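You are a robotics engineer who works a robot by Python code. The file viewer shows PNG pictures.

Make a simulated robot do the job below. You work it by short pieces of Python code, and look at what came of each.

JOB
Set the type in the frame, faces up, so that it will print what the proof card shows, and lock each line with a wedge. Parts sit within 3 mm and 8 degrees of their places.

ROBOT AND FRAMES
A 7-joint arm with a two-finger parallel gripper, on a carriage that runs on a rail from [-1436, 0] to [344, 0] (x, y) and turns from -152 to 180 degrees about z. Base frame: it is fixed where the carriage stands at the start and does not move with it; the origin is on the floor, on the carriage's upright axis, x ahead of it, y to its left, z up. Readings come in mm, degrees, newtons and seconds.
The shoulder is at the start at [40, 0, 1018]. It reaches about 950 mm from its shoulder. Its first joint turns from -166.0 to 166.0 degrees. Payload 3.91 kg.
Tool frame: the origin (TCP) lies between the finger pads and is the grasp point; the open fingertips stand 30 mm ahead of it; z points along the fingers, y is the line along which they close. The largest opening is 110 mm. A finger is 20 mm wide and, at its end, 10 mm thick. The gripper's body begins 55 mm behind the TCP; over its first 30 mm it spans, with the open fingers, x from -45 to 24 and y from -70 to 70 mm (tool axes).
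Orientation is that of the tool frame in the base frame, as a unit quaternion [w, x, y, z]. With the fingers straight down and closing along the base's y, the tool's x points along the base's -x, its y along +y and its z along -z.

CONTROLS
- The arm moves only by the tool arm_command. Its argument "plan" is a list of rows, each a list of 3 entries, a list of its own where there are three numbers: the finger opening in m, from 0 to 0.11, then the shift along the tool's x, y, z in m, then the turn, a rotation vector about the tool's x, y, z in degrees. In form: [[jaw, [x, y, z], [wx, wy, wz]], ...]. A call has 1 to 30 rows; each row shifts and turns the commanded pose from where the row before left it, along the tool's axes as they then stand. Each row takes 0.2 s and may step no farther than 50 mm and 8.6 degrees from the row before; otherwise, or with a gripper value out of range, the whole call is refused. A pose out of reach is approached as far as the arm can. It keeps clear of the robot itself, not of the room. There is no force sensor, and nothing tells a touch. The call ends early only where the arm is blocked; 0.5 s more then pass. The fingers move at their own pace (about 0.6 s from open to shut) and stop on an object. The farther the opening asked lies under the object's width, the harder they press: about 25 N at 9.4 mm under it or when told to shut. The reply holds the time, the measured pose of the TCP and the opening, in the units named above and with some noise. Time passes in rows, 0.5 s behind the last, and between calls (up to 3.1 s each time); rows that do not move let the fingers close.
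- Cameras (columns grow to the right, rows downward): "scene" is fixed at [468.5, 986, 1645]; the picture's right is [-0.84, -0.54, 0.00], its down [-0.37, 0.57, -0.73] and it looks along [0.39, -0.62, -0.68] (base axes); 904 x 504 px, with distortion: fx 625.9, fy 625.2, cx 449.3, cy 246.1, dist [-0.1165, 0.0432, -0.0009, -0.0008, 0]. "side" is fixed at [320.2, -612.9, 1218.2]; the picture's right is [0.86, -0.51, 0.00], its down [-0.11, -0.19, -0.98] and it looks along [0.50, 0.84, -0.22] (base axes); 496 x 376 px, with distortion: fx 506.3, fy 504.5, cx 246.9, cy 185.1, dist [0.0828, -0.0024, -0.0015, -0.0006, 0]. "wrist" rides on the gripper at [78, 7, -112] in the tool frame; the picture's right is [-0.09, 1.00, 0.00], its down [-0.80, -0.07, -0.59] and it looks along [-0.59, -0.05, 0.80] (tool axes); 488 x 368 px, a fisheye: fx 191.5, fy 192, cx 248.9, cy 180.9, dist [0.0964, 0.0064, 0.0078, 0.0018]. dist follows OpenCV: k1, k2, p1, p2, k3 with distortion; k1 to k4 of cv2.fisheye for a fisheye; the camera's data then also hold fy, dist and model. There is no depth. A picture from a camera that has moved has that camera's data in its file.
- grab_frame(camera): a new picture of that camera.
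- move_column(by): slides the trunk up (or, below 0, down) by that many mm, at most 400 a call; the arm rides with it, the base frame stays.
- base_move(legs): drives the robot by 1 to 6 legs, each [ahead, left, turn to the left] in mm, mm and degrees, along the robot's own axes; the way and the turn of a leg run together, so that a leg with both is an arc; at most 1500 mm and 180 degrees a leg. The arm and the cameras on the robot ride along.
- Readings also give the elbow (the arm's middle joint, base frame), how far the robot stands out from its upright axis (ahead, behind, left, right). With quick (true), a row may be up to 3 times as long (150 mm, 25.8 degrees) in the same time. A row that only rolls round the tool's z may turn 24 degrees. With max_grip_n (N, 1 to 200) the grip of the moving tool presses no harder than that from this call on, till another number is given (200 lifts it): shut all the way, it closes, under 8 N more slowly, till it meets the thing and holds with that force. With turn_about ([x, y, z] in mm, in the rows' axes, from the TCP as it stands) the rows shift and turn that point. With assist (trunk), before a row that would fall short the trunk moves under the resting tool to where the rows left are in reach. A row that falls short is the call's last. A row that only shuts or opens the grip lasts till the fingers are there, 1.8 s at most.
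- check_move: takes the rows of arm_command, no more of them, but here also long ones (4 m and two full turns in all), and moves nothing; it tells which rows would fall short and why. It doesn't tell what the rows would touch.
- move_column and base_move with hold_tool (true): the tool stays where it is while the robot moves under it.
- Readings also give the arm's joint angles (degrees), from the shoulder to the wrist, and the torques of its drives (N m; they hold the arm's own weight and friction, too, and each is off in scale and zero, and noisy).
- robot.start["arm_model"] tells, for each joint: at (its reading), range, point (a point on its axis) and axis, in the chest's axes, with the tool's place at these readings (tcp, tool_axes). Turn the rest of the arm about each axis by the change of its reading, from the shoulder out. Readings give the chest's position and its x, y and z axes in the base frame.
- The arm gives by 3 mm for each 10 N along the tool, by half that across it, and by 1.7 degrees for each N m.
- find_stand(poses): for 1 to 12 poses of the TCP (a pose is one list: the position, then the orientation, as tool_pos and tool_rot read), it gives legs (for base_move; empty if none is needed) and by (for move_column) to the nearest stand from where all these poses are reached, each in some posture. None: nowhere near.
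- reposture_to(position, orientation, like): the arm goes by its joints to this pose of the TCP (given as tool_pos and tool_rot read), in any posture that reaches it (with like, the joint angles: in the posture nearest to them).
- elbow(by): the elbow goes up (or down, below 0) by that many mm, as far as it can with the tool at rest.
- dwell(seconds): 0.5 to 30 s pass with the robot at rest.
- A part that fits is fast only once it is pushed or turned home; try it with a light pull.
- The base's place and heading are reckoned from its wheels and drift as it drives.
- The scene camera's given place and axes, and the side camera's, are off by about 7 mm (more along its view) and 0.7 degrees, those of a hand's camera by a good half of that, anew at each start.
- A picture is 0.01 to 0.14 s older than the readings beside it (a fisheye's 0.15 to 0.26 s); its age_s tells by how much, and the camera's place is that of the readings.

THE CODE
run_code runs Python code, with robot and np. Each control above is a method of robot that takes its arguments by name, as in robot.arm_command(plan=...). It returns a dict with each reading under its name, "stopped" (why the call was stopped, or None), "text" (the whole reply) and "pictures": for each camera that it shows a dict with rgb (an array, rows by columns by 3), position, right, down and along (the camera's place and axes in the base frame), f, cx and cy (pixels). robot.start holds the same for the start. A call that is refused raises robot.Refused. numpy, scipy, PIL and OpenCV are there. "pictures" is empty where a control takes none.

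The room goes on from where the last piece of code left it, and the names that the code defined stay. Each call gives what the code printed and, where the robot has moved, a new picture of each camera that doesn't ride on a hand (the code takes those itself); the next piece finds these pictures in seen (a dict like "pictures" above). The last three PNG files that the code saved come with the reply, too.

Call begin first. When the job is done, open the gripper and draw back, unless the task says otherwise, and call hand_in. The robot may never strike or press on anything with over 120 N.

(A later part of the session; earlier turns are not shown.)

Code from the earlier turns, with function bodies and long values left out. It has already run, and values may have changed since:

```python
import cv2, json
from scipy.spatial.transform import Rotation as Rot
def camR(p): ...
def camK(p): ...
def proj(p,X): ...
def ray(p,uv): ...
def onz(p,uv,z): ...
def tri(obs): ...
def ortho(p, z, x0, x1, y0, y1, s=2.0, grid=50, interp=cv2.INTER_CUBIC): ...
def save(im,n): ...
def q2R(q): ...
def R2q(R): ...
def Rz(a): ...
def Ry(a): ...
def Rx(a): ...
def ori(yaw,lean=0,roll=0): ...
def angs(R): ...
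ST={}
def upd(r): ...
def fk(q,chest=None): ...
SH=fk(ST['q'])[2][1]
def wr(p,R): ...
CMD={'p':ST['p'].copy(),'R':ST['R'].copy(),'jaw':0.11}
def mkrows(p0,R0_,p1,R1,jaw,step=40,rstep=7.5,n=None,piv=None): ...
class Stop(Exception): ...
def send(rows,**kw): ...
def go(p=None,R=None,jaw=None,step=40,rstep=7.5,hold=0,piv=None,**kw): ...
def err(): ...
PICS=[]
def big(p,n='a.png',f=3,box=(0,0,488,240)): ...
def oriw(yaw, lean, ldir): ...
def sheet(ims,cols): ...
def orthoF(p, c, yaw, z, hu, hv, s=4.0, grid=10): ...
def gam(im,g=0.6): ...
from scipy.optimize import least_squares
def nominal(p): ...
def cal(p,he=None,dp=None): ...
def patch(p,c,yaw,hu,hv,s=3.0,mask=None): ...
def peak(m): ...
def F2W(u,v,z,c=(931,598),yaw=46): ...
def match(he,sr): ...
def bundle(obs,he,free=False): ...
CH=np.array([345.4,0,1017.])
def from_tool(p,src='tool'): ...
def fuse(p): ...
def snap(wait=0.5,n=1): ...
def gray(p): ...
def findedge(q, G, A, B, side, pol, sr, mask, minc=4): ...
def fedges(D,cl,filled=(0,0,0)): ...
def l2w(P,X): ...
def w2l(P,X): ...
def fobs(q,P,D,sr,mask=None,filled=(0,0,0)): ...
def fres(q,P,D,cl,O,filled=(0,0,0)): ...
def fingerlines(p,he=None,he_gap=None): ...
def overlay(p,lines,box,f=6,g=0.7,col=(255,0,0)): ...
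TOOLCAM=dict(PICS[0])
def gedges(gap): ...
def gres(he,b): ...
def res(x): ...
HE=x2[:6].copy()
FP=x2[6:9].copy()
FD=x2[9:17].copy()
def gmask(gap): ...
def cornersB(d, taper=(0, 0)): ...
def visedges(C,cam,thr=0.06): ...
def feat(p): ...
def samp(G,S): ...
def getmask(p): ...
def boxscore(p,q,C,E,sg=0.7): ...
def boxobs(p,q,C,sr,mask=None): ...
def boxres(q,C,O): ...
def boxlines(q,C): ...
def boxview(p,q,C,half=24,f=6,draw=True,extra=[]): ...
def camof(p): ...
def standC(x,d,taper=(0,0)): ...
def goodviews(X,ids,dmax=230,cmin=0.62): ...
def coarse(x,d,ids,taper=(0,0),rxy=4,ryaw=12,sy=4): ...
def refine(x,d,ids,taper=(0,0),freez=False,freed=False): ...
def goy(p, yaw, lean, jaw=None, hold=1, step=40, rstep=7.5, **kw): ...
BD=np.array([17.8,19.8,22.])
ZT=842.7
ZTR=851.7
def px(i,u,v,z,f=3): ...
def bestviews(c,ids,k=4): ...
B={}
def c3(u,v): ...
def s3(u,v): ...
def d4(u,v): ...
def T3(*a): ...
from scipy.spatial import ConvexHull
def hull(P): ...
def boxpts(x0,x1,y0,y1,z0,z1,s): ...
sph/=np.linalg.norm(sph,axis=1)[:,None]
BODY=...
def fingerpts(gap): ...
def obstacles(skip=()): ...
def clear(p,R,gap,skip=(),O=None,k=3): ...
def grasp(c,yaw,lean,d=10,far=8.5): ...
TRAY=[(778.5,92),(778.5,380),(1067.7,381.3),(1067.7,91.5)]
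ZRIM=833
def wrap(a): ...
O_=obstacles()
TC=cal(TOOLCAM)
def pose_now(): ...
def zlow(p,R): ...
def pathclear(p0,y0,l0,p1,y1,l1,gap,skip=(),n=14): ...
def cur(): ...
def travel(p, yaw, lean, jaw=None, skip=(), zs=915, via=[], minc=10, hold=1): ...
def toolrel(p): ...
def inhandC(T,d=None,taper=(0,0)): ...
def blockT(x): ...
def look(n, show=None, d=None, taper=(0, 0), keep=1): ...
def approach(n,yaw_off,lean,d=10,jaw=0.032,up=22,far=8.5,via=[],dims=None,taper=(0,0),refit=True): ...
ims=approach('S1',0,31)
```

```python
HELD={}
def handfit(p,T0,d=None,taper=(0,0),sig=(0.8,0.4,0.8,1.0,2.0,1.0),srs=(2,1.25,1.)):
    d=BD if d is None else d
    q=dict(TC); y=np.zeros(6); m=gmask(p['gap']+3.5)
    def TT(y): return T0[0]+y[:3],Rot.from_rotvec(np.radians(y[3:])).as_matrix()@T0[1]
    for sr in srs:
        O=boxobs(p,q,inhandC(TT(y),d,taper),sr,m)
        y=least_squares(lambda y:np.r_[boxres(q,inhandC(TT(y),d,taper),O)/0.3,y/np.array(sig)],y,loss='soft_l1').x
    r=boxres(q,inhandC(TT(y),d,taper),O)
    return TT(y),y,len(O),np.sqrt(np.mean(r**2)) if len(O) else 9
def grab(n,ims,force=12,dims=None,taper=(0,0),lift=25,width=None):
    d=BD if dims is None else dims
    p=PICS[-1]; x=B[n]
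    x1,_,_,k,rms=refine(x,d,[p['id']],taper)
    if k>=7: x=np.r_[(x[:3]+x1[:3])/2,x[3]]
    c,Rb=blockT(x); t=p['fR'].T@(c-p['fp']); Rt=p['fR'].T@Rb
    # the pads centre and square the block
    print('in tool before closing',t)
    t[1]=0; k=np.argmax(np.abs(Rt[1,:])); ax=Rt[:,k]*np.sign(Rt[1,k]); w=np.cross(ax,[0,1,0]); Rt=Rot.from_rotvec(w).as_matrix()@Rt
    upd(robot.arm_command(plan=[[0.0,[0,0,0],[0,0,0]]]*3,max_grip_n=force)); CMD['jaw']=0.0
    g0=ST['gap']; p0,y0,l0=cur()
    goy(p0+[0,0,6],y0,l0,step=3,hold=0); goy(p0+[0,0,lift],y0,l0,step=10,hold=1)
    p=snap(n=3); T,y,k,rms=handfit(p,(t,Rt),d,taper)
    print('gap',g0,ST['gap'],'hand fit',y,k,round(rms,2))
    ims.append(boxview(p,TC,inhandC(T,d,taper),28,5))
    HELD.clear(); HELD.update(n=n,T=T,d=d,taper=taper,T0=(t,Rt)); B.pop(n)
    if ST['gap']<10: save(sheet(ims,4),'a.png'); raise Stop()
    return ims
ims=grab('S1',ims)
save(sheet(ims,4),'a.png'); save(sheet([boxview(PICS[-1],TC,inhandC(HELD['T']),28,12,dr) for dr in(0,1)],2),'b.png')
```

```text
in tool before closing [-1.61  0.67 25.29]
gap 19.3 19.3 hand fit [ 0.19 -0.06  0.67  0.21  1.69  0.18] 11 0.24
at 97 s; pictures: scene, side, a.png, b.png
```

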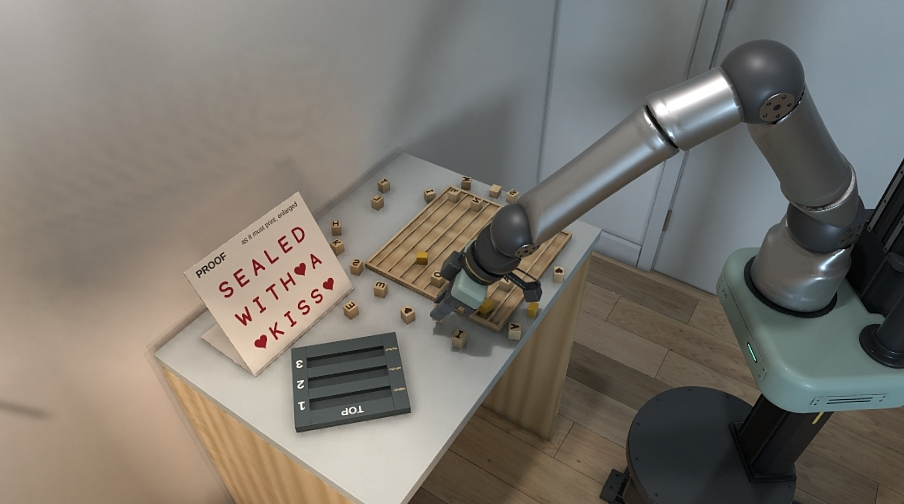

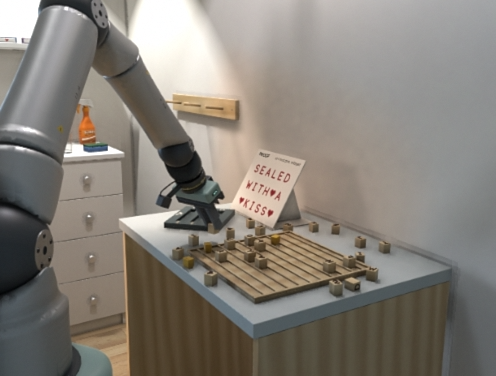

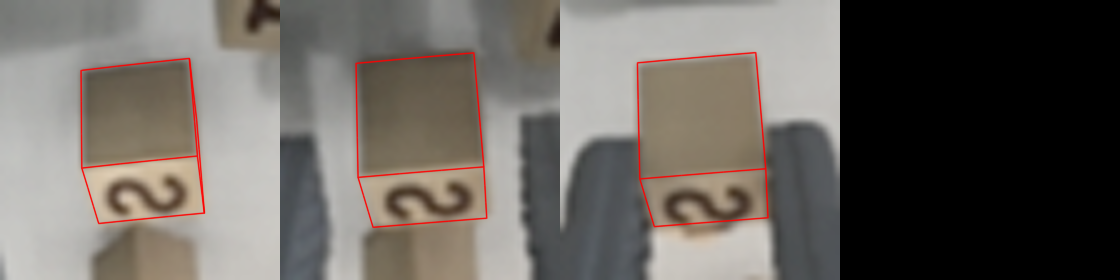

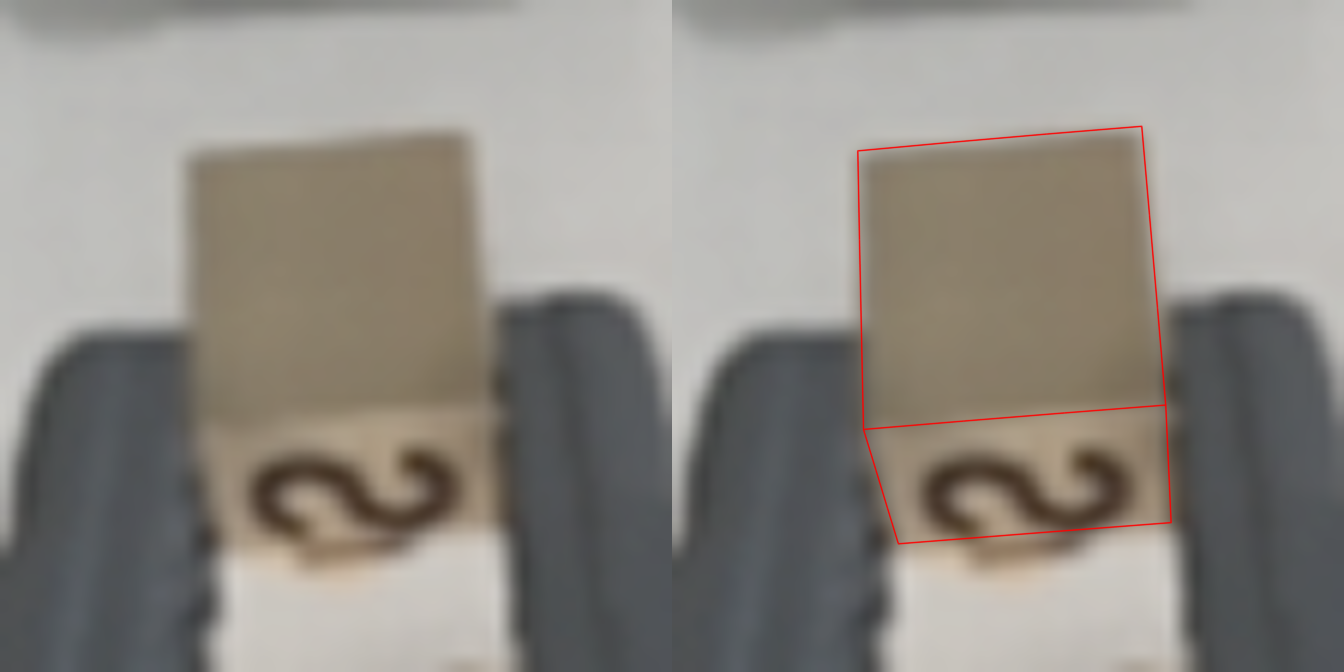

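```python
SET={0:[],1:[],2:[]}   # per line: (name,u,v,yaw) in frame coordinates
VS=(40.,0.,-40.); ZF=FD[5]-FD[6]; ZTOP=FD[5]
def setC(u,v,a=0,d=None,taper=(0,0),z=None):
    d=BD if d is None else d
    return standC([u,v,ZF+d[2] if z is None else z,90+a],d,taper)
def fmask(p,q,P):
    m=getmask(p).copy(); occ=np.zeros_like(m); polys=[]
    if HELD and p['gap']<24: polys.append(proj(TC,inhandC(HELD['T'],HELD['d'])))
    for j in SET:
        for n,u,v,a in SET[j]: polys.append(proj(q,l2w(P,setC(u,v,a))))
    for n,x in B.items():
        if np.linalg.norm(x[:2]-P[:2])<220: polys.append(proj(q,standC(x,BD)))
    for uv in polys: cv2.fillConvexPoly(occ,cv2.convexHull(np.round(uv).astype(np.int32)),1)
    m[cv2.dilate(occ,np.ones((3,3),np.uint8))>0]=0
    return m
def fedges2(q,P):
    Lo,Wo,Ls,w,pt,zt,dp,zb=FD; E=[]; cl=w2l(P,q['position'])
    def add(A,B,side,pol,n,alt=None,minpx=2.6):
        A=np.array(A,float);B=np.array(B,float)
        for i in range(n):
            a,b=A+(B-A)*(i+.05)/n,A+(B-A)*(i+.95)/n
            if alt is not None:
                uv=proj(q,l2w(P,np.array([a,b,(a+b)/2+[0,0,alt],(a+b)/2]))); d=uv[1]-uv[0]; d/=np.linalg.norm(d); e=uv[2]-uv[3]
                if abs(d[0]*e[1]-d[1]*e[0])<minpx: continue
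            E.append((a,b,np.array(side,float),pol))
    for s in(1,-1):
        if s*cl[0]<Lo-2: add((s*Lo,-Wo+4,zt),(s*Lo,Wo-4,zt),(s,0,0),1,10)
        else: add((s*Lo,-Wo+4,zb),(s*Lo,Wo-4,zb),(s,0,0),1,10,15,1.5); add((s*Lo,-Wo+4,zt),(s*Lo,Wo-4,zt),(s,0,0),-1,10,-15)
        if s*cl[1]<Wo-2: add((-Lo+4,s*Wo,zt),(Lo-4,s*Wo,zt),(0,s,0),1,12)
        else: add((-Lo+4,s*Wo,zb),(Lo-4,s*Wo,zb),(0,s,0),1,12,15,1.5); add((-Lo+4,s*Wo,zt),(Lo-4,s*Wo,zt),(0,s,0),-1,12,-15)
    for j,c in enumerate(np.array([1,0,-1])*pt):
        for s in(1,-1):
            if (s*Ls-cl[0])*s>0:
                add((s*Ls,c-7,zt),(s*Ls,c+7,zt),(s,0,0),1,1,-dp); add((s*Ls,c-6,zt-dp),(s*Ls,c+6,zt-dp),(s,0,0),-1,1,dp)
            else: add((s*Ls,c-7,zt),(s*Ls,c+7,zt),(s,0,0),1,1)
            if (c+s*w-cl[1])*s>0:
                add((-60,c+s*w,zt),(60,c+s*w,zt),(0,s,0),1,8,-dp); add((-40,c+s*w,zt-dp),(58,c+s*w,zt-dp),(0,s,0),-1,6,dp)
            else: add((-58,c+s*w,zt),(58,c+s*w,zt),(0,s,0),1,8)
    return E
def framefit(p,P0,srs=(3,1.5,1.25),sig=(3,3,1.5),sdp=(.02,.02,.45,.06,.06,.02)):
    y=np.zeros(9); G=gray(p); sg=np.r_[sig,sdp]
    for sr in srs:
        q=cal(p,HE,y[3:]); P=P0+y[:3]; m=fmask(p,q,P); O=[]
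        for A,Bb,side,pol in fedges2(q,P):
            r=findedge(q,G,l2w(P,A),l2w(P,Bb),Rz(P[2])@side,pol,sr,m,2.5)
            if r: O.append(((A+Bb)/2,r[0],r[1]))
        M=np.array([o[0] for o in O]);U=np.array([o[1] for o in O]);N=np.array([o[2] for o in O])
        f=lambda y:((proj(cal(p,HE,y[3:]),l2w(P0+y[:3],M))-U)*N).sum(1)
        y=least_squares(lambda y:np.r_[f(y)/0.35,y/sg],y,loss='soft_l1').x
    p['dp']=y[3:].copy(); p['FP']=P0+y[:3]; p['fo']=(U,f(y))
    return P0+y[:3],len(O),float(np.sqrt(np.mean(f(y)**2))),y[3:]
def toolpose(p):
    q=camof(p); R=camR(q).T@camR(TC); return q['position']-R@TC['position'],R
def heldinframe(p,T=None):
    T=HELD['T'] if T is None else T; tp,tR=toolpose(p); P=p['FP']
    C=w2l(P,inhandC(T,HELD['d'],HELD['taper'])@tR.T+tp); Rb=Rz(P[2]).T@tR@T[1]
    return C[4:].mean(0)-[0,0,ZF],Rot.from_matrix(Rb).as_euler('xyz',degrees=True),C
def frameview(p,box=(130,60,370,220),f=6,extra=[]):
    q=camof(p); P=p['FP']; Lo,Wo,Ls,w,pt,zt,dp,zb=FD; L=[]
    def rect(a,b,c,d,z): 
        c4=np.array([(a,c,z),(a,d,z),(b,d,z),(b,c,z),(a,c,z)]); return proj(q,l2w(P,np.vstack([np.linspace(c4[i],c4[i+1],12) for i in range(4)])))
    L=[rect(-Lo,Lo,-Wo,Wo,zt)]+[rect(-Ls,Ls,c-w,c+w,zt) for c in(pt,0,-pt)]
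    im=overlay(p,L+extra,box,f,0.55)
    for uv in p['fo'][0]: cv2.circle(im,tuple(np.round((uv-np.array(box[:2])+.5)*f-.5).astype(int).tolist()),2,(0,255,0),-1)
    return im
def toolfor(u,v,h,P,T=None):
    # tool pose that puts the held block upright, its bottom centre at (u,v), h above the slot's floor
    T=HELD['T'] if T is None else T
    Rb=Rz(P[2]); R=Rb@T[1].T; c=l2w(P,(u,v,ZF+h+HELD['d'][2])); return c-R@T[0],R
HELD['T'],y,k,rms=handfit(PICS[-1],HELD['T0'],sig=(0.8,0.3,0.8,0.6,0.5,0.6)); print(y,k,rms)
travel(l2w(FP,(-5,10,935)),FP[2],16)
p=snap(n=2); print(framefit(p,FP)); save(frameview(p,(110,20,400,220),5),'a.png')
FP=p['FP'].copy()
g,R=toolfor(52,40,9.1+8,FP); y_,l_,r_=angs(R); print(g,y_,l_,r_,wr(g,R))
goy(g+[0,0,25],y_,l_,hold=0); go(g,R,step=10,hold=1)
p=snap(n=3); print(framefit(p,FP)); print(heldinframe(p)[:2]); print(handfit(p,HELD['T'])[1:])
save(frameview(p,extra=boxlines(TC,inhandC(HELD['T']))),'b.png'); print(ST['q'])
```

```text
[ 0.3  -0.05  0.46  0.08  0.44  0.08] 11 0.305833141658386
(array([923.54, 597.29,  45.5 ]), 69, 0.17237406564829108, array([ 0.  ,  0.  ,  0.29,  0.01, -0.02, -0.  ]))
[921.26 652.07 889.16] 45.60845706117419 31.375263392829353 0.026641668569958504 726.3408725061928
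(array([923.67, 597.75,  45.41]), 71, 0.20998860351147294, array([-0.  , -0.  , -0.22,  0.01, -0.05, -0.  ]))
(array([51.03, 40.26, 16.93]), array([-0.24,  0.13,  0.15]))
(array([-0.03,  0.06, -0.29, -0.27,  1.45,  0.69]), 10, np.float64(0.18674610497602073))
[-14.   68.6   2.9  36.5  -6.8  43.9   7. ]
at 103 s; pictures: scene, side, a.png, b.png
```

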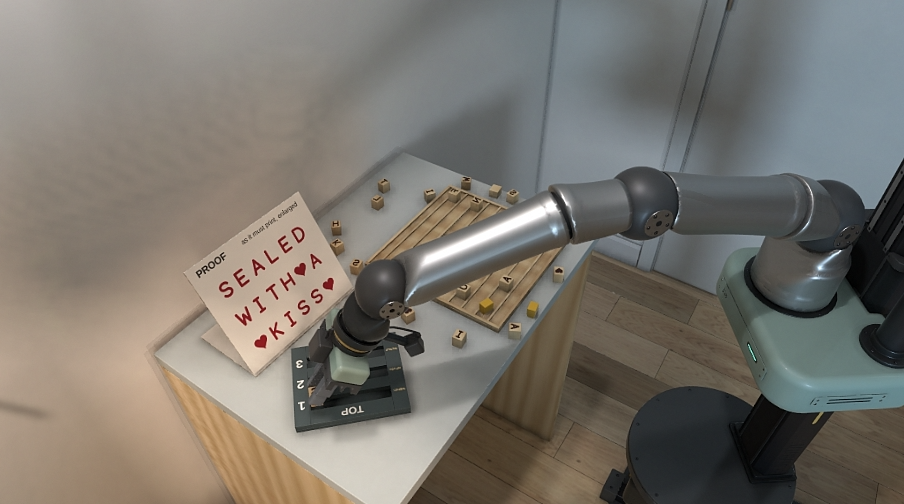

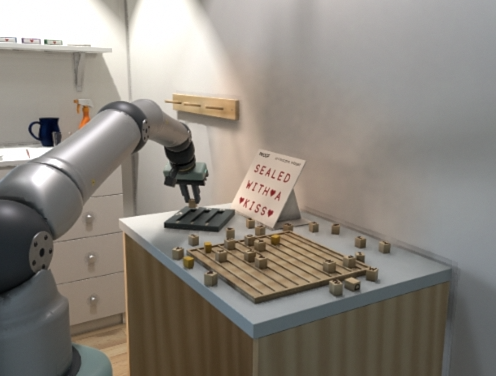

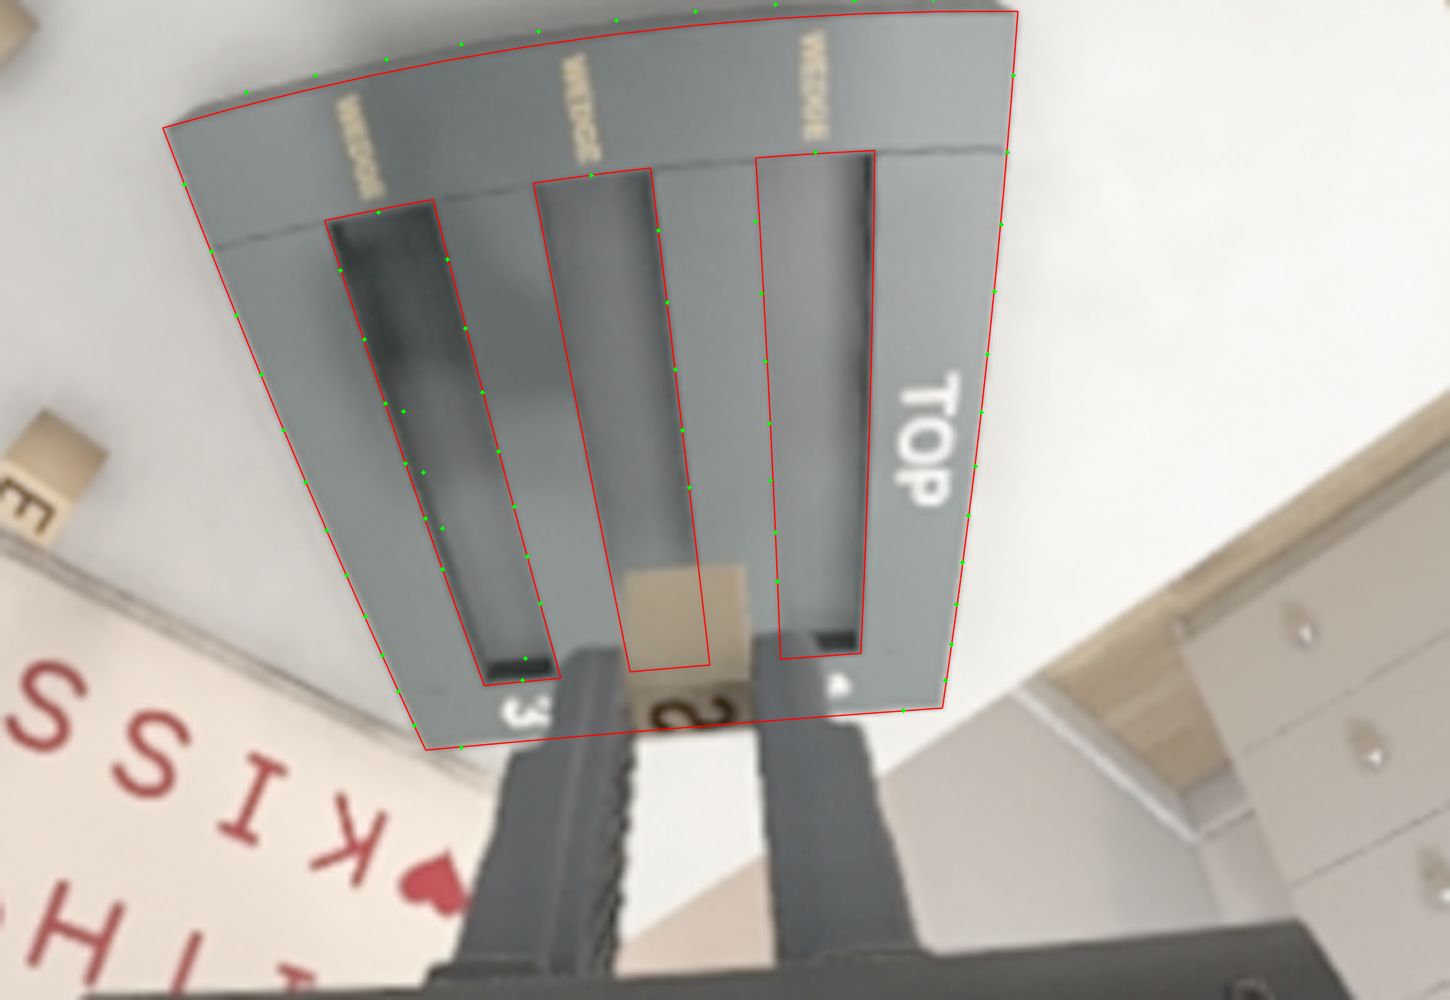

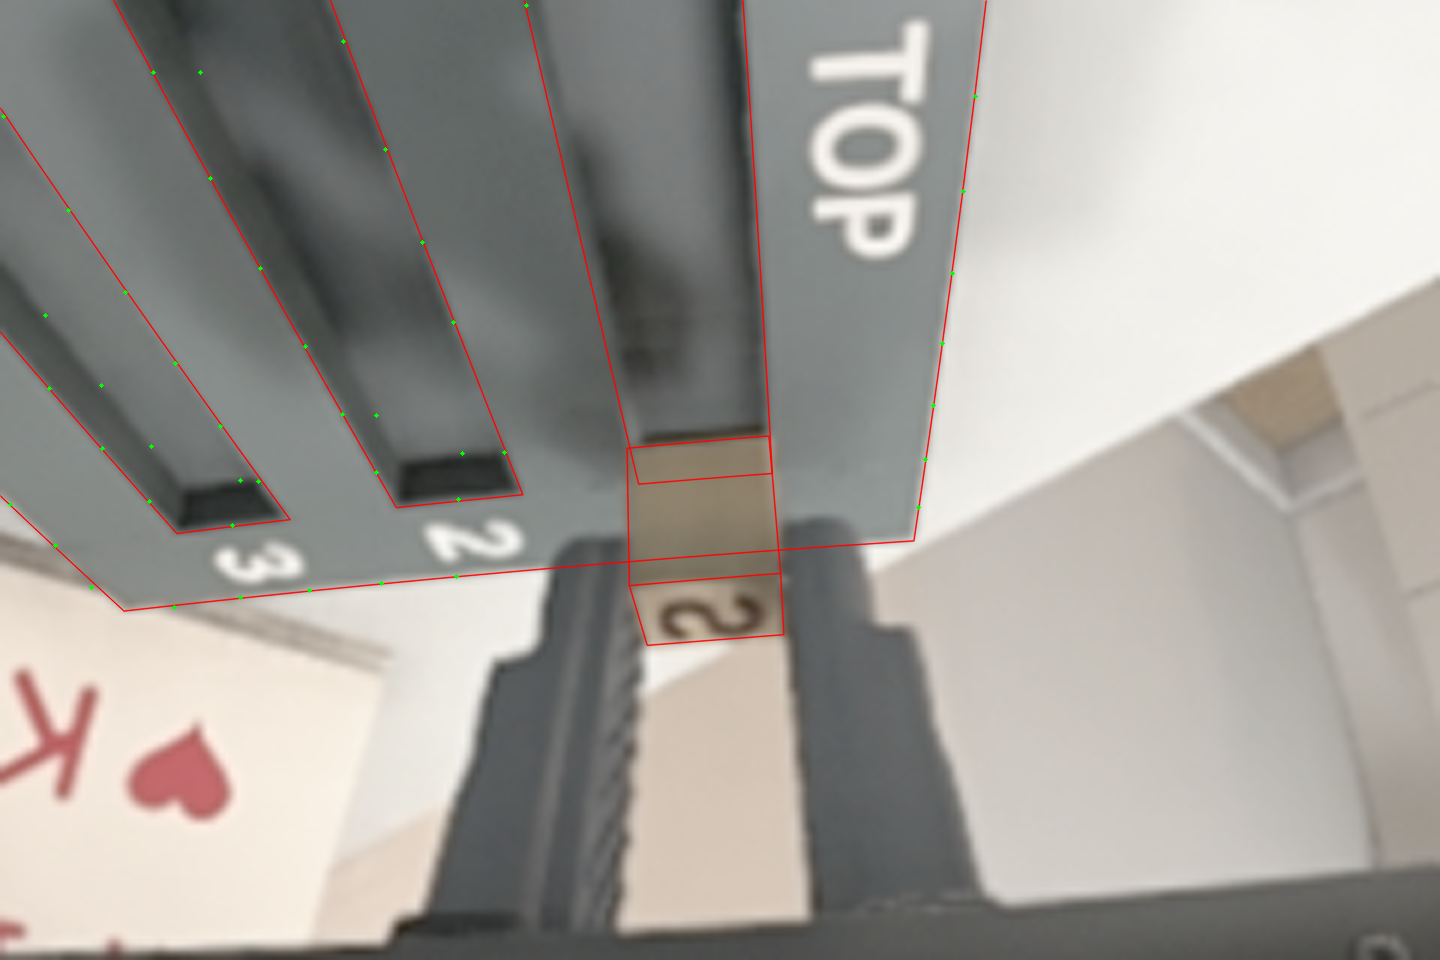

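```python
VS=(FD[4],0.,-FD[4])
def meas(n=2,quiet=False):
    global FP
    p=snap(n=n); P,k,rms,dp=framefit(p,FP)
    if k<25 or rms>0.5 or np.linalg.norm(P[:2]-FP[:2])>3: print('frame fit doubtful',P,k,rms); save(frameview(p),'a.png'); raise Stop()
    FP=0.7*FP+0.3*P
    pos,an,C=heldinframe(p); _,y,k2,r2=handfit(p,HELD['T'],HELD['d'],HELD['taper'],sig=(0.8,0.4,0.8,1,1,1))
    if not quiet: print('  at',pos,'ang',an,'| frame',P,k,round(rms,2),'| slip',y,k2,round(r2,2))
    return p,pos,an,y
def nudge(duvw,dang=None,step=3,hold=1):
    R=CMD['R'] if dang is None else Rz(FP[2])@Rot.from_euler('xyz',dang,degrees=True).as_matrix()@Rz(-FP[2])@CMD['R']
    piv=HELD['T'][0]-HELD['T'][1][:,2]*HELD['d'][2] if HELD else np.array([0,0,30.])
    go(CMD['p']+CMD['R']@piv+Rz(FP[2])@np.array(duvw,float)-R@piv,R,step=step,hold=hold)
tgt=np.array([51,VS[0],11.5])
p,pos,an,y=meas()
for i in range(3):
    nudge(tgt-pos); p,pos,an,y=meas()
    if abs(pos[1]-tgt[1])<0.2 and abs(pos[2]-tgt[2])<0.7: break
nudge([0,0,-5],step=1.5); p,pos,an,y=meas()
save(frameview(p,(190,100,310,190),10,extra=boxlines(TC,inhandC(HELD['T']))),'a.png')
```

```text
at [50.98 40.3  17.06] ang [-0.23  0.09  0.19] | frame [923.74 597.84  45.38] 72 0.23 | slip [-0.02  0.12 -0.3  -0.16  1.3   0.7 ] 10 0.19
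  at [51.35 39.29 11.  ] ang [-0.25  0.04  0.2 ] | frame [924.04 597.8   45.42] 73 0.2 | slip [-0.14  0.1  -0.17 -0.29  0.72  0.69] 10 0.18
  at [50.59 40.47 10.85] ang [-0.28  0.07  0.2 ] | frame [924.35 597.71  45.42] 77 0.24 | slip [-0.12  0.04 -0.21 -0.46  0.87  0.9 ] 10 0.15
  at [51.44 39.25 11.91] ang [-0.27  0.12  0.18] | frame [924.48 597.93  45.39] 73 0.21 | slip [-0.2   0.09 -0.13 -0.36  0.86  0.62] 10 0.17
  at [50.83 39.82  6.86] ang [-0.26  0.03  0.2 ] | frame [924.12 598.18  45.44] 73 0.21 | slip [-0.02  0.11 -0.31 -0.35  0.8   0.73] 10 0.18
at 108 s; pictures: scene, side, a.png
```

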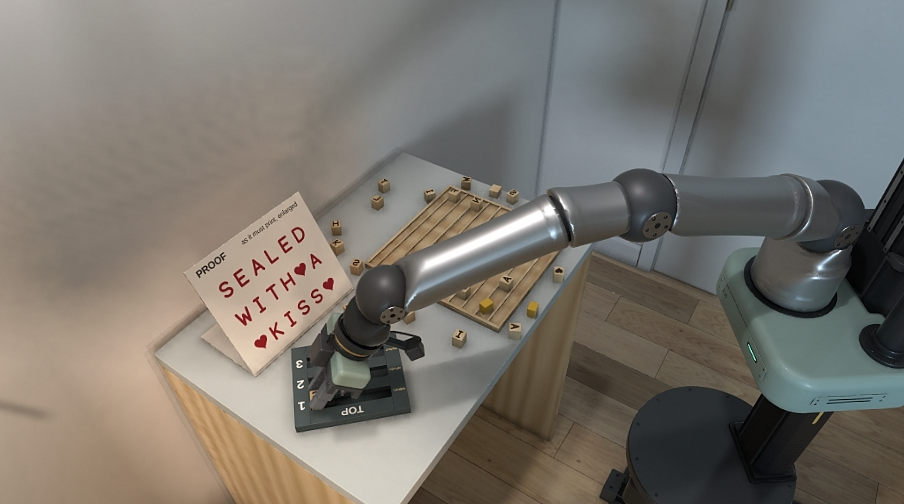

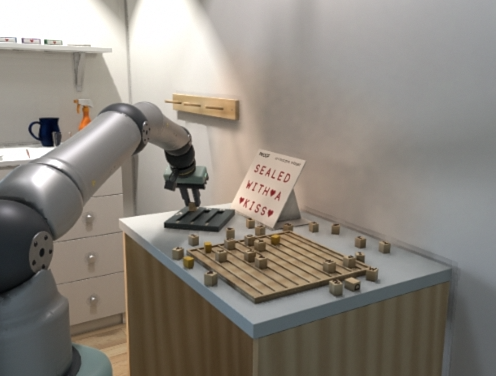

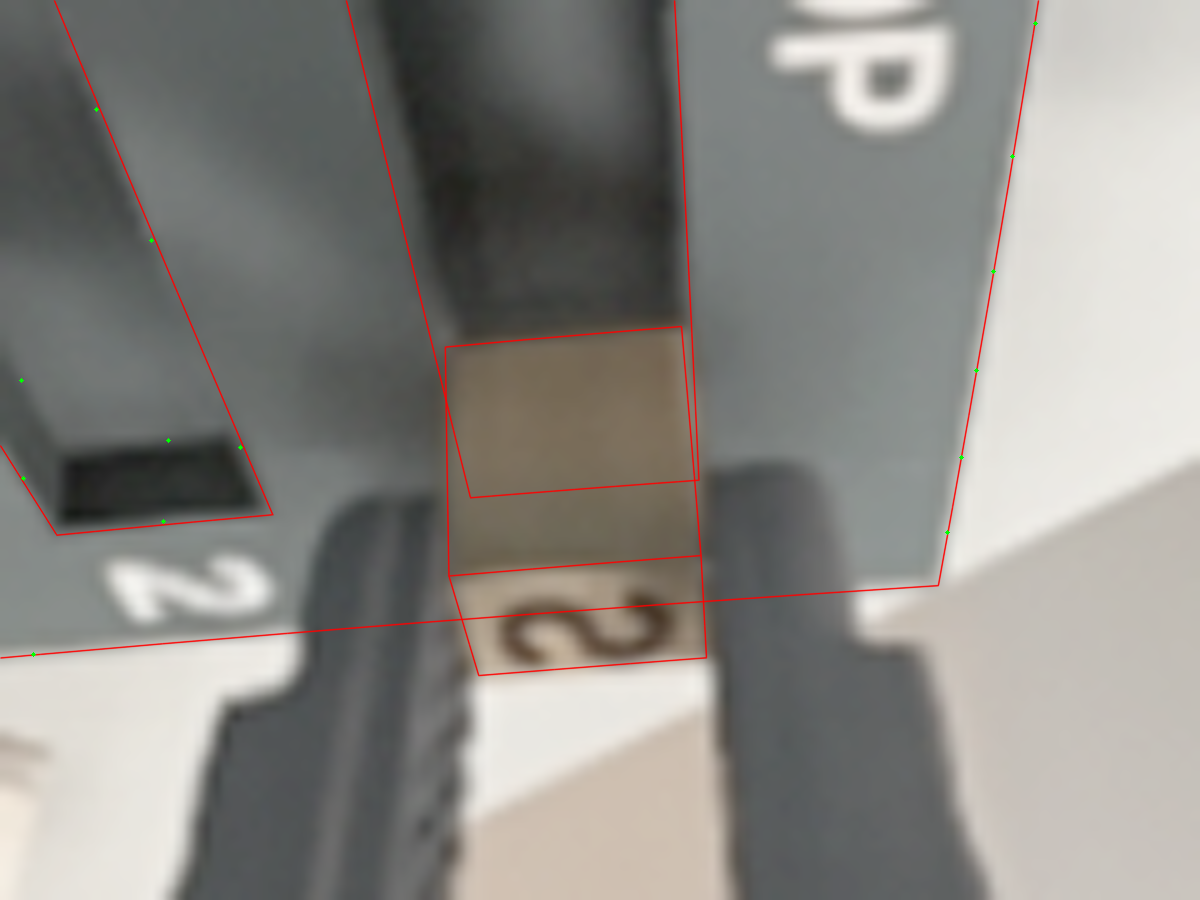

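```python
nudge([0,0,1.0-pos[2]],step=2); p,pos,an,y=meas()
nudge([53.2-pos[0],0,0],step=1); p,pos,an,y=meas()
print(ST['r']['joint torques'])
nudge([0.8,0,0],step=1); p,pos,an,y=meas()
print(ST['r']['joint torques'])
save(frameview(p,(190,100,310,190),10,extra=boxlines(TC,inhandC(HELD['T']))),'a.png')
```

```text
at [51.66 39.61  1.68] ang [-0.28  0.05  0.18] | frame [924.35 598.48  45.45] 73 0.23 | slip [ 0.03  0.23 -0.42 -0.27  0.87  1.31] 9 0.17
  at [52.72 39.48  1.15] ang [-0.26  0.04  0.2 ] | frame [924.57 597.61  45.34] 72 0.23 | slip [-0.04  0.12 -0.28 -0.41  0.82  0.91] 10 0.18
[-0.33, -26.85, 0.01, -9.0, 0.06, -0.6, 0.03]
  at [54.28 39.32  1.34] ang [-0.24  0.06  0.21] | frame [924.12 597.81  45.4 ] 71 0.25 | slip [-0.04  0.11 -0.31 -0.33  0.82  0.76] 10 0.21
[0.06, -26.6, -0.23, -8.89, -0.01, -0.61, 0.07]
at 112 s; pictures: scene, side, a.png
```

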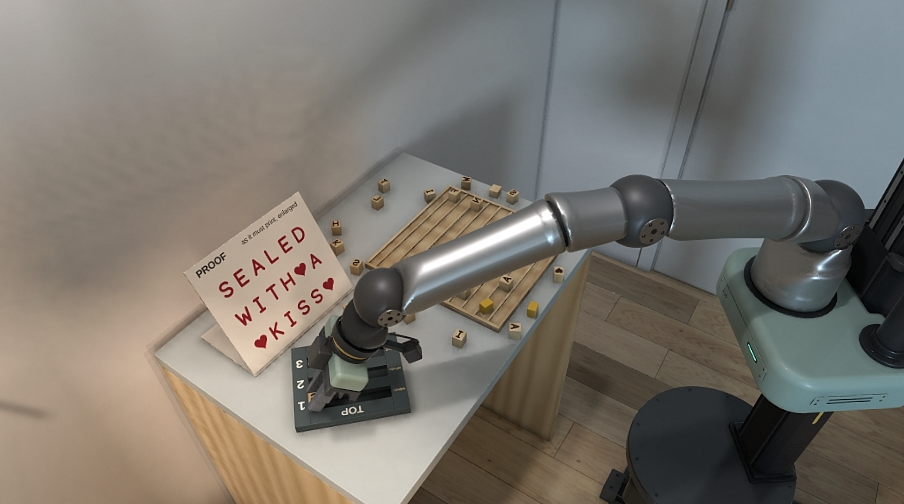

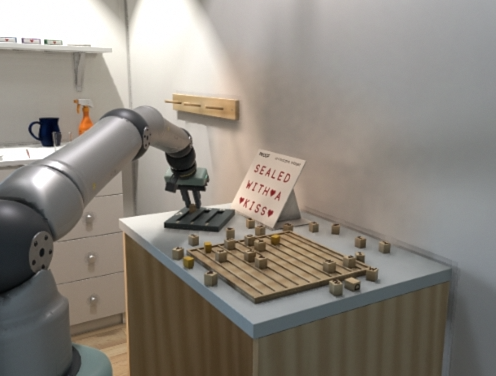

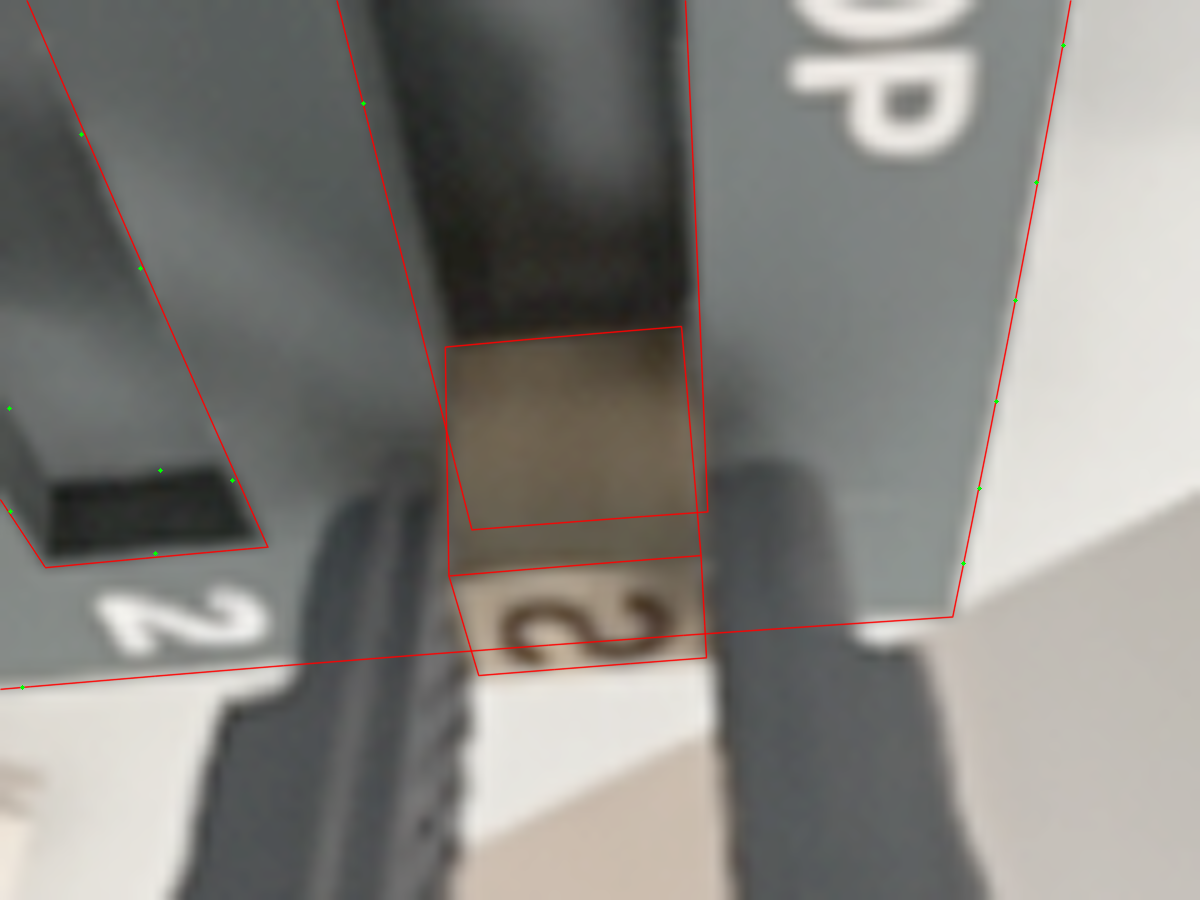

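```python
nudge([0.7,0.3,-0.6],step=1); p,pos,an,y=meas()
print(ST['r']['joint torques'])
def release(jaw=0.027,up=25):
    go(jaw=jaw,hold=2); n=HELD['n']; HELD.clear()
    p0,y0,l0=cur(); goy(p0+[0,0,12],y0,l0,step=6,hold=0); goy(p0+[0,0,up],y0,l0,step=15,hold=0)
    return n
release(); SET[0].append(['S1',53.7,VS[0],0])
def fitset(ps,j,k,d=None,taper=(0,0),freez=False):
    # pose of a set block in frame coordinates, from its top face and the upper halves of its upright edges
    d=BD if d is None else d
    n,u,v,a=SET[j][k]; y=np.array([u,v,a,ZF+d[2]],float); y0=y.copy(); dd=np.array([d[0],d[1],11.])
    for sr in(2,1.25,1):
        Os=[]
        for p in ps:
            q=camof(p); C=l2w(p['FP'],setC(y[0],y[1],y[2],dd,z=y[3])); O=boxobs(p,q,C,sr)
            Os.append([o for o in O if o[0]<4 and o[1]<4])
        f=lambda y:np.concatenate([boxres(camof(p),l2w(p['FP'],setC(y[0],y[1],y[2],dd,z=y[3])),O) for p,O in zip(ps,Os)])
        y=least_squares(lambda y:np.r_[f(y)/.3,(y-y0)/np.array([3,3,3,2 if freez else .05])],y,loss='soft_l1').x
    return y,len(f(y)),float(np.sqrt(np.mean(f(y)**2)))
ps=[]
for (u,v,z,yaw,lean) in[(40,40,905,0,27),(20,40,950,0,24)]:
    goy(l2w(FP,(u,v,z)),FP[2]+yaw,lean,jaw=0.08); p=snap(n=3); print(framefit(p,FP)); ps.append(p)
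goy(l2w(FP,(-30,0,915)),FP[2]+100,0); p=snap(n=3); print(framefit(p,FP)); ps.append(p)
for p in ps: print(fitset([p],0,0))
print(fitset(ps,0,0,freez=True))
save(sheet([gam(orthoF(camof(p),l2w(p['FP'],(50,40,0)),p['FP'][2],ZF+22,25,25,10,5)) for p in ps],3),'a.png')
```

```text
at [54.51 39.32  0.65] ang [-0.25  0.19  0.24] | frame [923.79 597.73  45.38] 71 0.26 | slip [ 0.03  0.12 -0.42 -0.21  0.82  0.65] 10 0.26
[0.54, -26.63, -0.38, -9.16, -0.09, -0.97, 0.07]
(array([923.37, 598.04,  45.49]), 75, 0.14643427494697403, array([ 0.  , -0.  , -1.46,  0.01, -0.02, -0.  ]))
(array([924.34, 597.82,  45.42]), 76, 0.105908370808909, array([-0.  ,  0.  , -0.19,  0.02, -0.01,  0.  ]))
STOPPED time: 119.0
tool_pos: [909.0, 632.4, 944.6]
tool_rot: [0.165, -0.46, 0.868, 0.084]
finger_gap: 80.2
joint angles: [-12.4, 75.8, 11.3, 10.2, -8.8, 73.0, -6.7]
joint torques: [-0.59, -27.0, 0.68, -8.5, 0.08, -0.42, 0.01]
elbow: [629.5, 307.2, 1075.0]
out of reach, approached as far as the arm can: row 2 (row 2: the arm is stretched; short by 2.0 mm and 4.0 degrees)
joints allow a turn about the tool's z of: [180.0, -170.0]
trunk travel left (down, up): [-463.0, 127.0]
robot x, y, heading: [342.8, -0.5, 34.9]
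stands out: [860.0, 1701.0, 1237.0, 215.0]
chest position: [346.0, -0.5, 1016.5]
chest axes: [[0.8199, 0.5725, -0.0001], [-0.5725, 0.8199, 0.0001], [0.0001, 0.0, 1.0]]
Traceback (most recent call last):
  File "code31", line 24, in <module>
    goy(l2w(FP,(-30,0,915)),FP[2]+100,0); p=snap(n=3); print(framefit(p,FP)); ps.append(p)
    ~~~^^^^^^^^^^^^^^^^^^^^^^^^^^^^^^^^^
  File "code19", line 12, in goy
    r=send(rows+[[float(jaw),[0,0,0],[0,0,0]]]*hold,**kw); CMD['p']=pp; CMD['R']=RR; CMD['yaw']=yaw
  File "code7", line 19, in send
    print('STOPPED',r['text']); CMD['p']=ST['p'].copy(); CMD['R']=ST['R'].copy(); raise Stop()
                                                                                  ^^^^^^^^^^^^
Stop
at 119 s; pictures: scene, side
```

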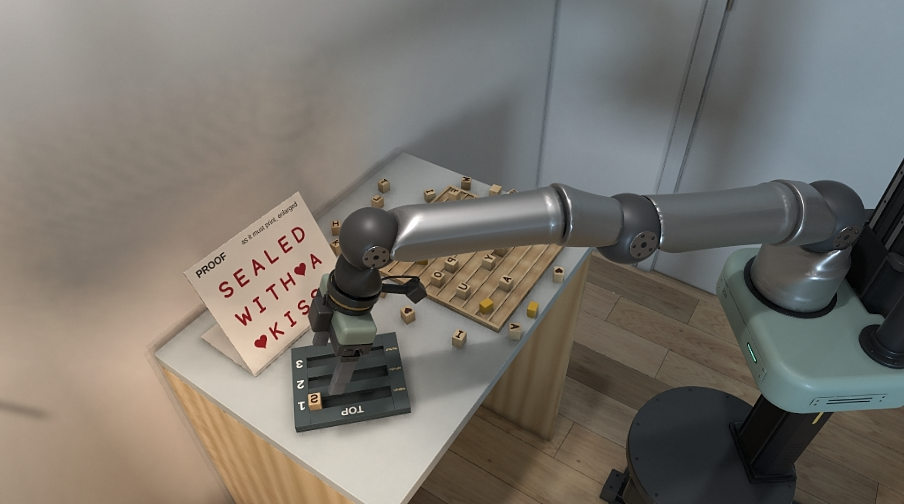

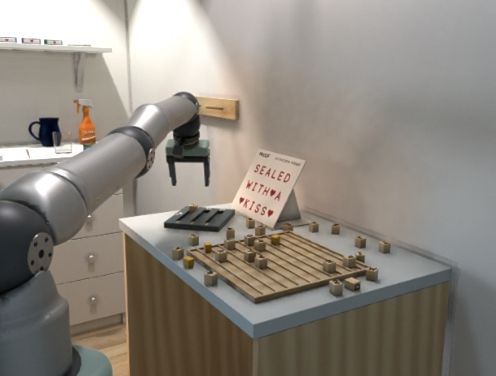

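```python
CMD['yaw']=angs(CMD['R'])[0]
go(l2w(FP,(-30,20,935)),ori(50,19),hold=1); print(err())
g=l2w(FP,(-10,40,915)); R=oriw(FP[2]+95,18,48); print(wr(g,R))
go(g,R,hold=1); p=snap(n=3); print(framefit(p,FP),err()); ps.append(p); CMD['yaw']=angs(CMD['R'])[0]
for p in ps: print(fitset([p],0,0))
print(fitset(ps,0,0,freez=True))
save(sheet([gam(orthoF(camof(p),l2w(p['FP'],(50,40,0)),p['FP'][2],ZF+22,25,25,10,5)) for p in ps],3),'a.png')
save(frameview(p,(100,0,400,200),5,extra=boxlines(camof(p),l2w(p['FP'],setC(53.7,40)))),'b.png')
```

```text
(array([-1.4 , -1.12,  0.3 ]), array([0.15, 0.27, 0.06]))
727.4533928469928
(array([924.4 , 597.29,  45.48]), 64, 0.17145047059481197, array([-0.  ,  0.  , -0.02, -0.01,  0.01,  0.  ])) (array([-0.6, -0.3,  0.7]), array([0.33, 0.24, 0.16]))
(array([ 53.63,  39.73,   0.15, 850.77]), 8, 0.3267768279752904)
(array([ 53.39,  39.76,   0.65, 850.76]), 7, 0.27254343763026)
(array([ 53.42,  39.84,  -0.07, 850.76]), 8, 0.10735076120749269)
(array([ 53.08,  39.71,   0.24, 851.27]), 23, 0.23280461819909798)
at 124 s; pictures: scene, side, a.png, b.png
```

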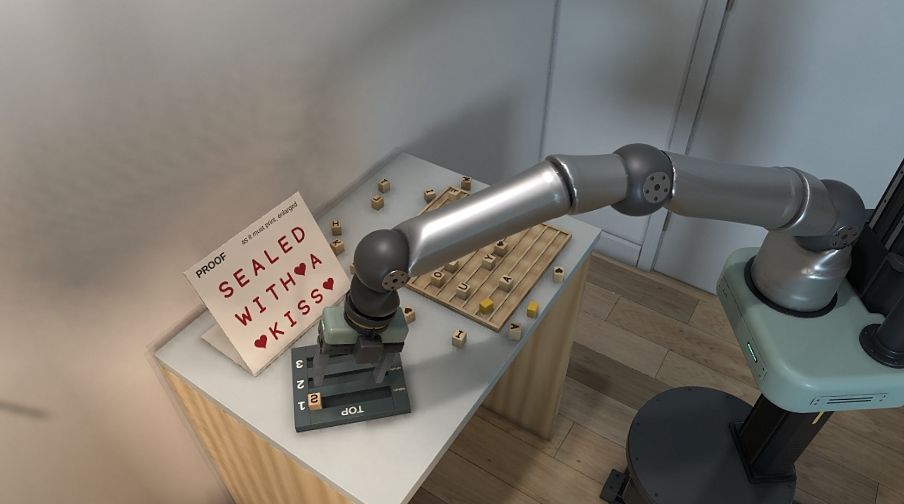

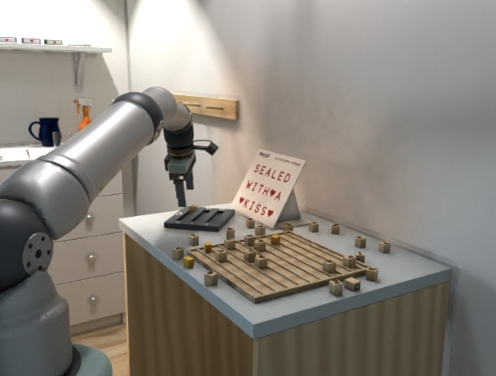

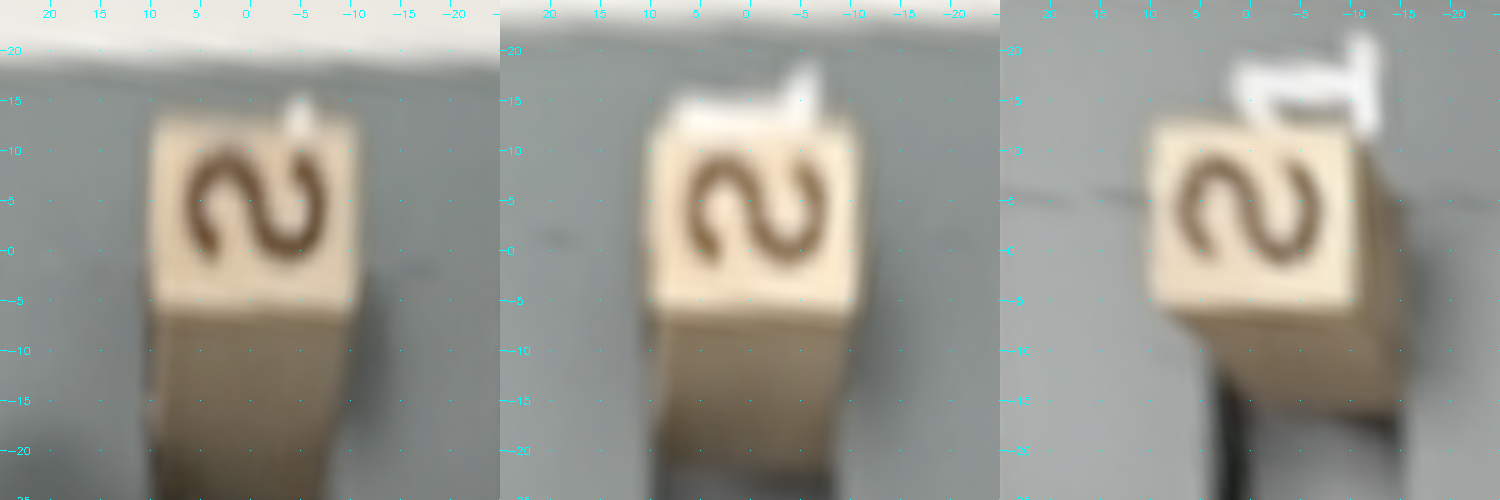

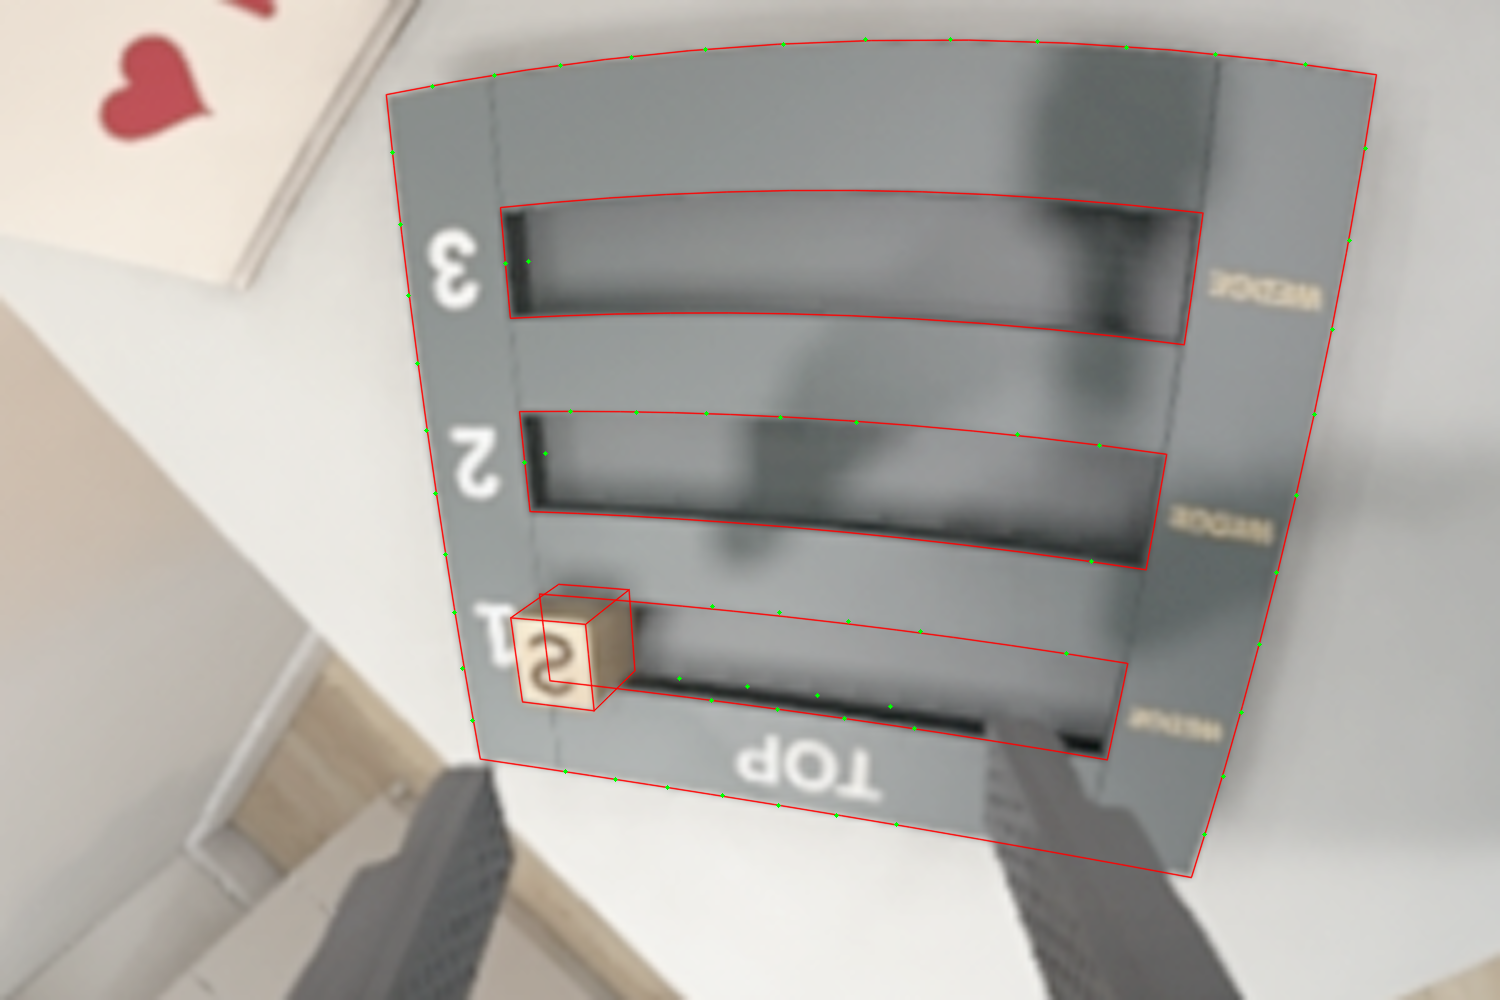

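```python
SET[0][0][1:]=[53.4,39.8,0]
def putdown(xy,top,ztop=None,h=0.5,via=[],jaw=0.034,name=None):
    T=HELD['T']; ztop=ZT if ztop is None else ztop
    R=Rz(top-90)@T[1].T; g=np.array([xy[0],xy[1],ztop+h])-R@T[0]; y_,l_,r_=angs(R)
    az=np.degrees(np.arctan2(xy[1]-SH[1],xy[0]-SH[0])); y_=az+wrap(y_-az)
    print('put',g,y_,l_,r_,clear(g,R,jaw*1000),round(wr(g,R)))
    travel(g+[0,0,12],y_,l_,via=via)
    p=snap(); e=p['fp']-CMD['p']; _,y,k,rms=handfit(p,T,HELD['d'],HELD['taper']); print(' slip',y,k,round(rms,2))
    go(g-e+[0,0,3],R,step=5,hold=1); p=snap(); e=0.5*e+0.5*(p['fp']-CMD['p']); t0=np.array(ST['r']['joint torques'])
    go(g-e,R,step=1.5,hold=1); p=snap(); print(' down',p['fp']-g,np.array(ST['r']['joint torques'])-t0)
    c=p['fp']+p['fR']@T[0]
    n=release(jaw); B[n]=np.array([c[0],c[1],ztop,top]); return n
STG=(790,490)
go(l2w(FP,(-60,0,925)),ori(45,14)); CMD['yaw']=45
ims=approach('E1',90,20,jaw=0.03); ims=grab('E1',ims)
putdown(STG,90)
ims+=approach('E1',0,26); ims=grab('E1',ims)
save(sheet(ims,3),'a.png')
```

```text
clear [(7.8, 'fing', 'tray'), (11.7, 'fing', 'table'), (30.9, 'fing', 'h1')] wr 661
E1 seen [1000.3   416.32  842.7    14.57] diff [-0.42  0.04 -0.   -0.48] 14 0.21
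 off [-1.75 -0.28 -1.67]
 off [-0.79 -0.27  0.39]
in tool before closing [-3.39  0.13 25.59]
gap 17.5 17.5 hand fit [-0.39 -0.04  0.2  -0.26  1.39  0.12] 11 0.13
put [789.85 477.16 865.88] 90.01972199637598 21.17934568113687 -0.28693012639935794 [(13.2, 'fing', 'table'), (23.6, 'fing', 'I1'), (57.2, 'fing', 'A2')] 561
 slip [-0.1   0.07  0.48  0.18 -0.68  0.1 ] 11 0.15
 down [-0.65  0.51  1.19] [ 0.13  0.12 -0.01  0.1   0.03 -0.05  0.02]
clear [(11.7, 'fing', 'table'), (21.9, 'fing', 'I1'), (57.8, 'fing', 'A2')] wr 561
E1 seen [789.35 493.11 842.7   90.24] diff [ 0.05  2.55 -0.    0.24] 13 0.3
 off [ 0.07 -1.18 -2.42]
 off [-0.4   1.31  0.8 ]
in tool before closing [-3.1   0.32 25.75]
gap 19.4 19.4 hand fit [-0.16 -0.05  0.91 -0.08  1.6   0.12] 11 0.23
at 162 s; pictures: scene, side, a.png
```

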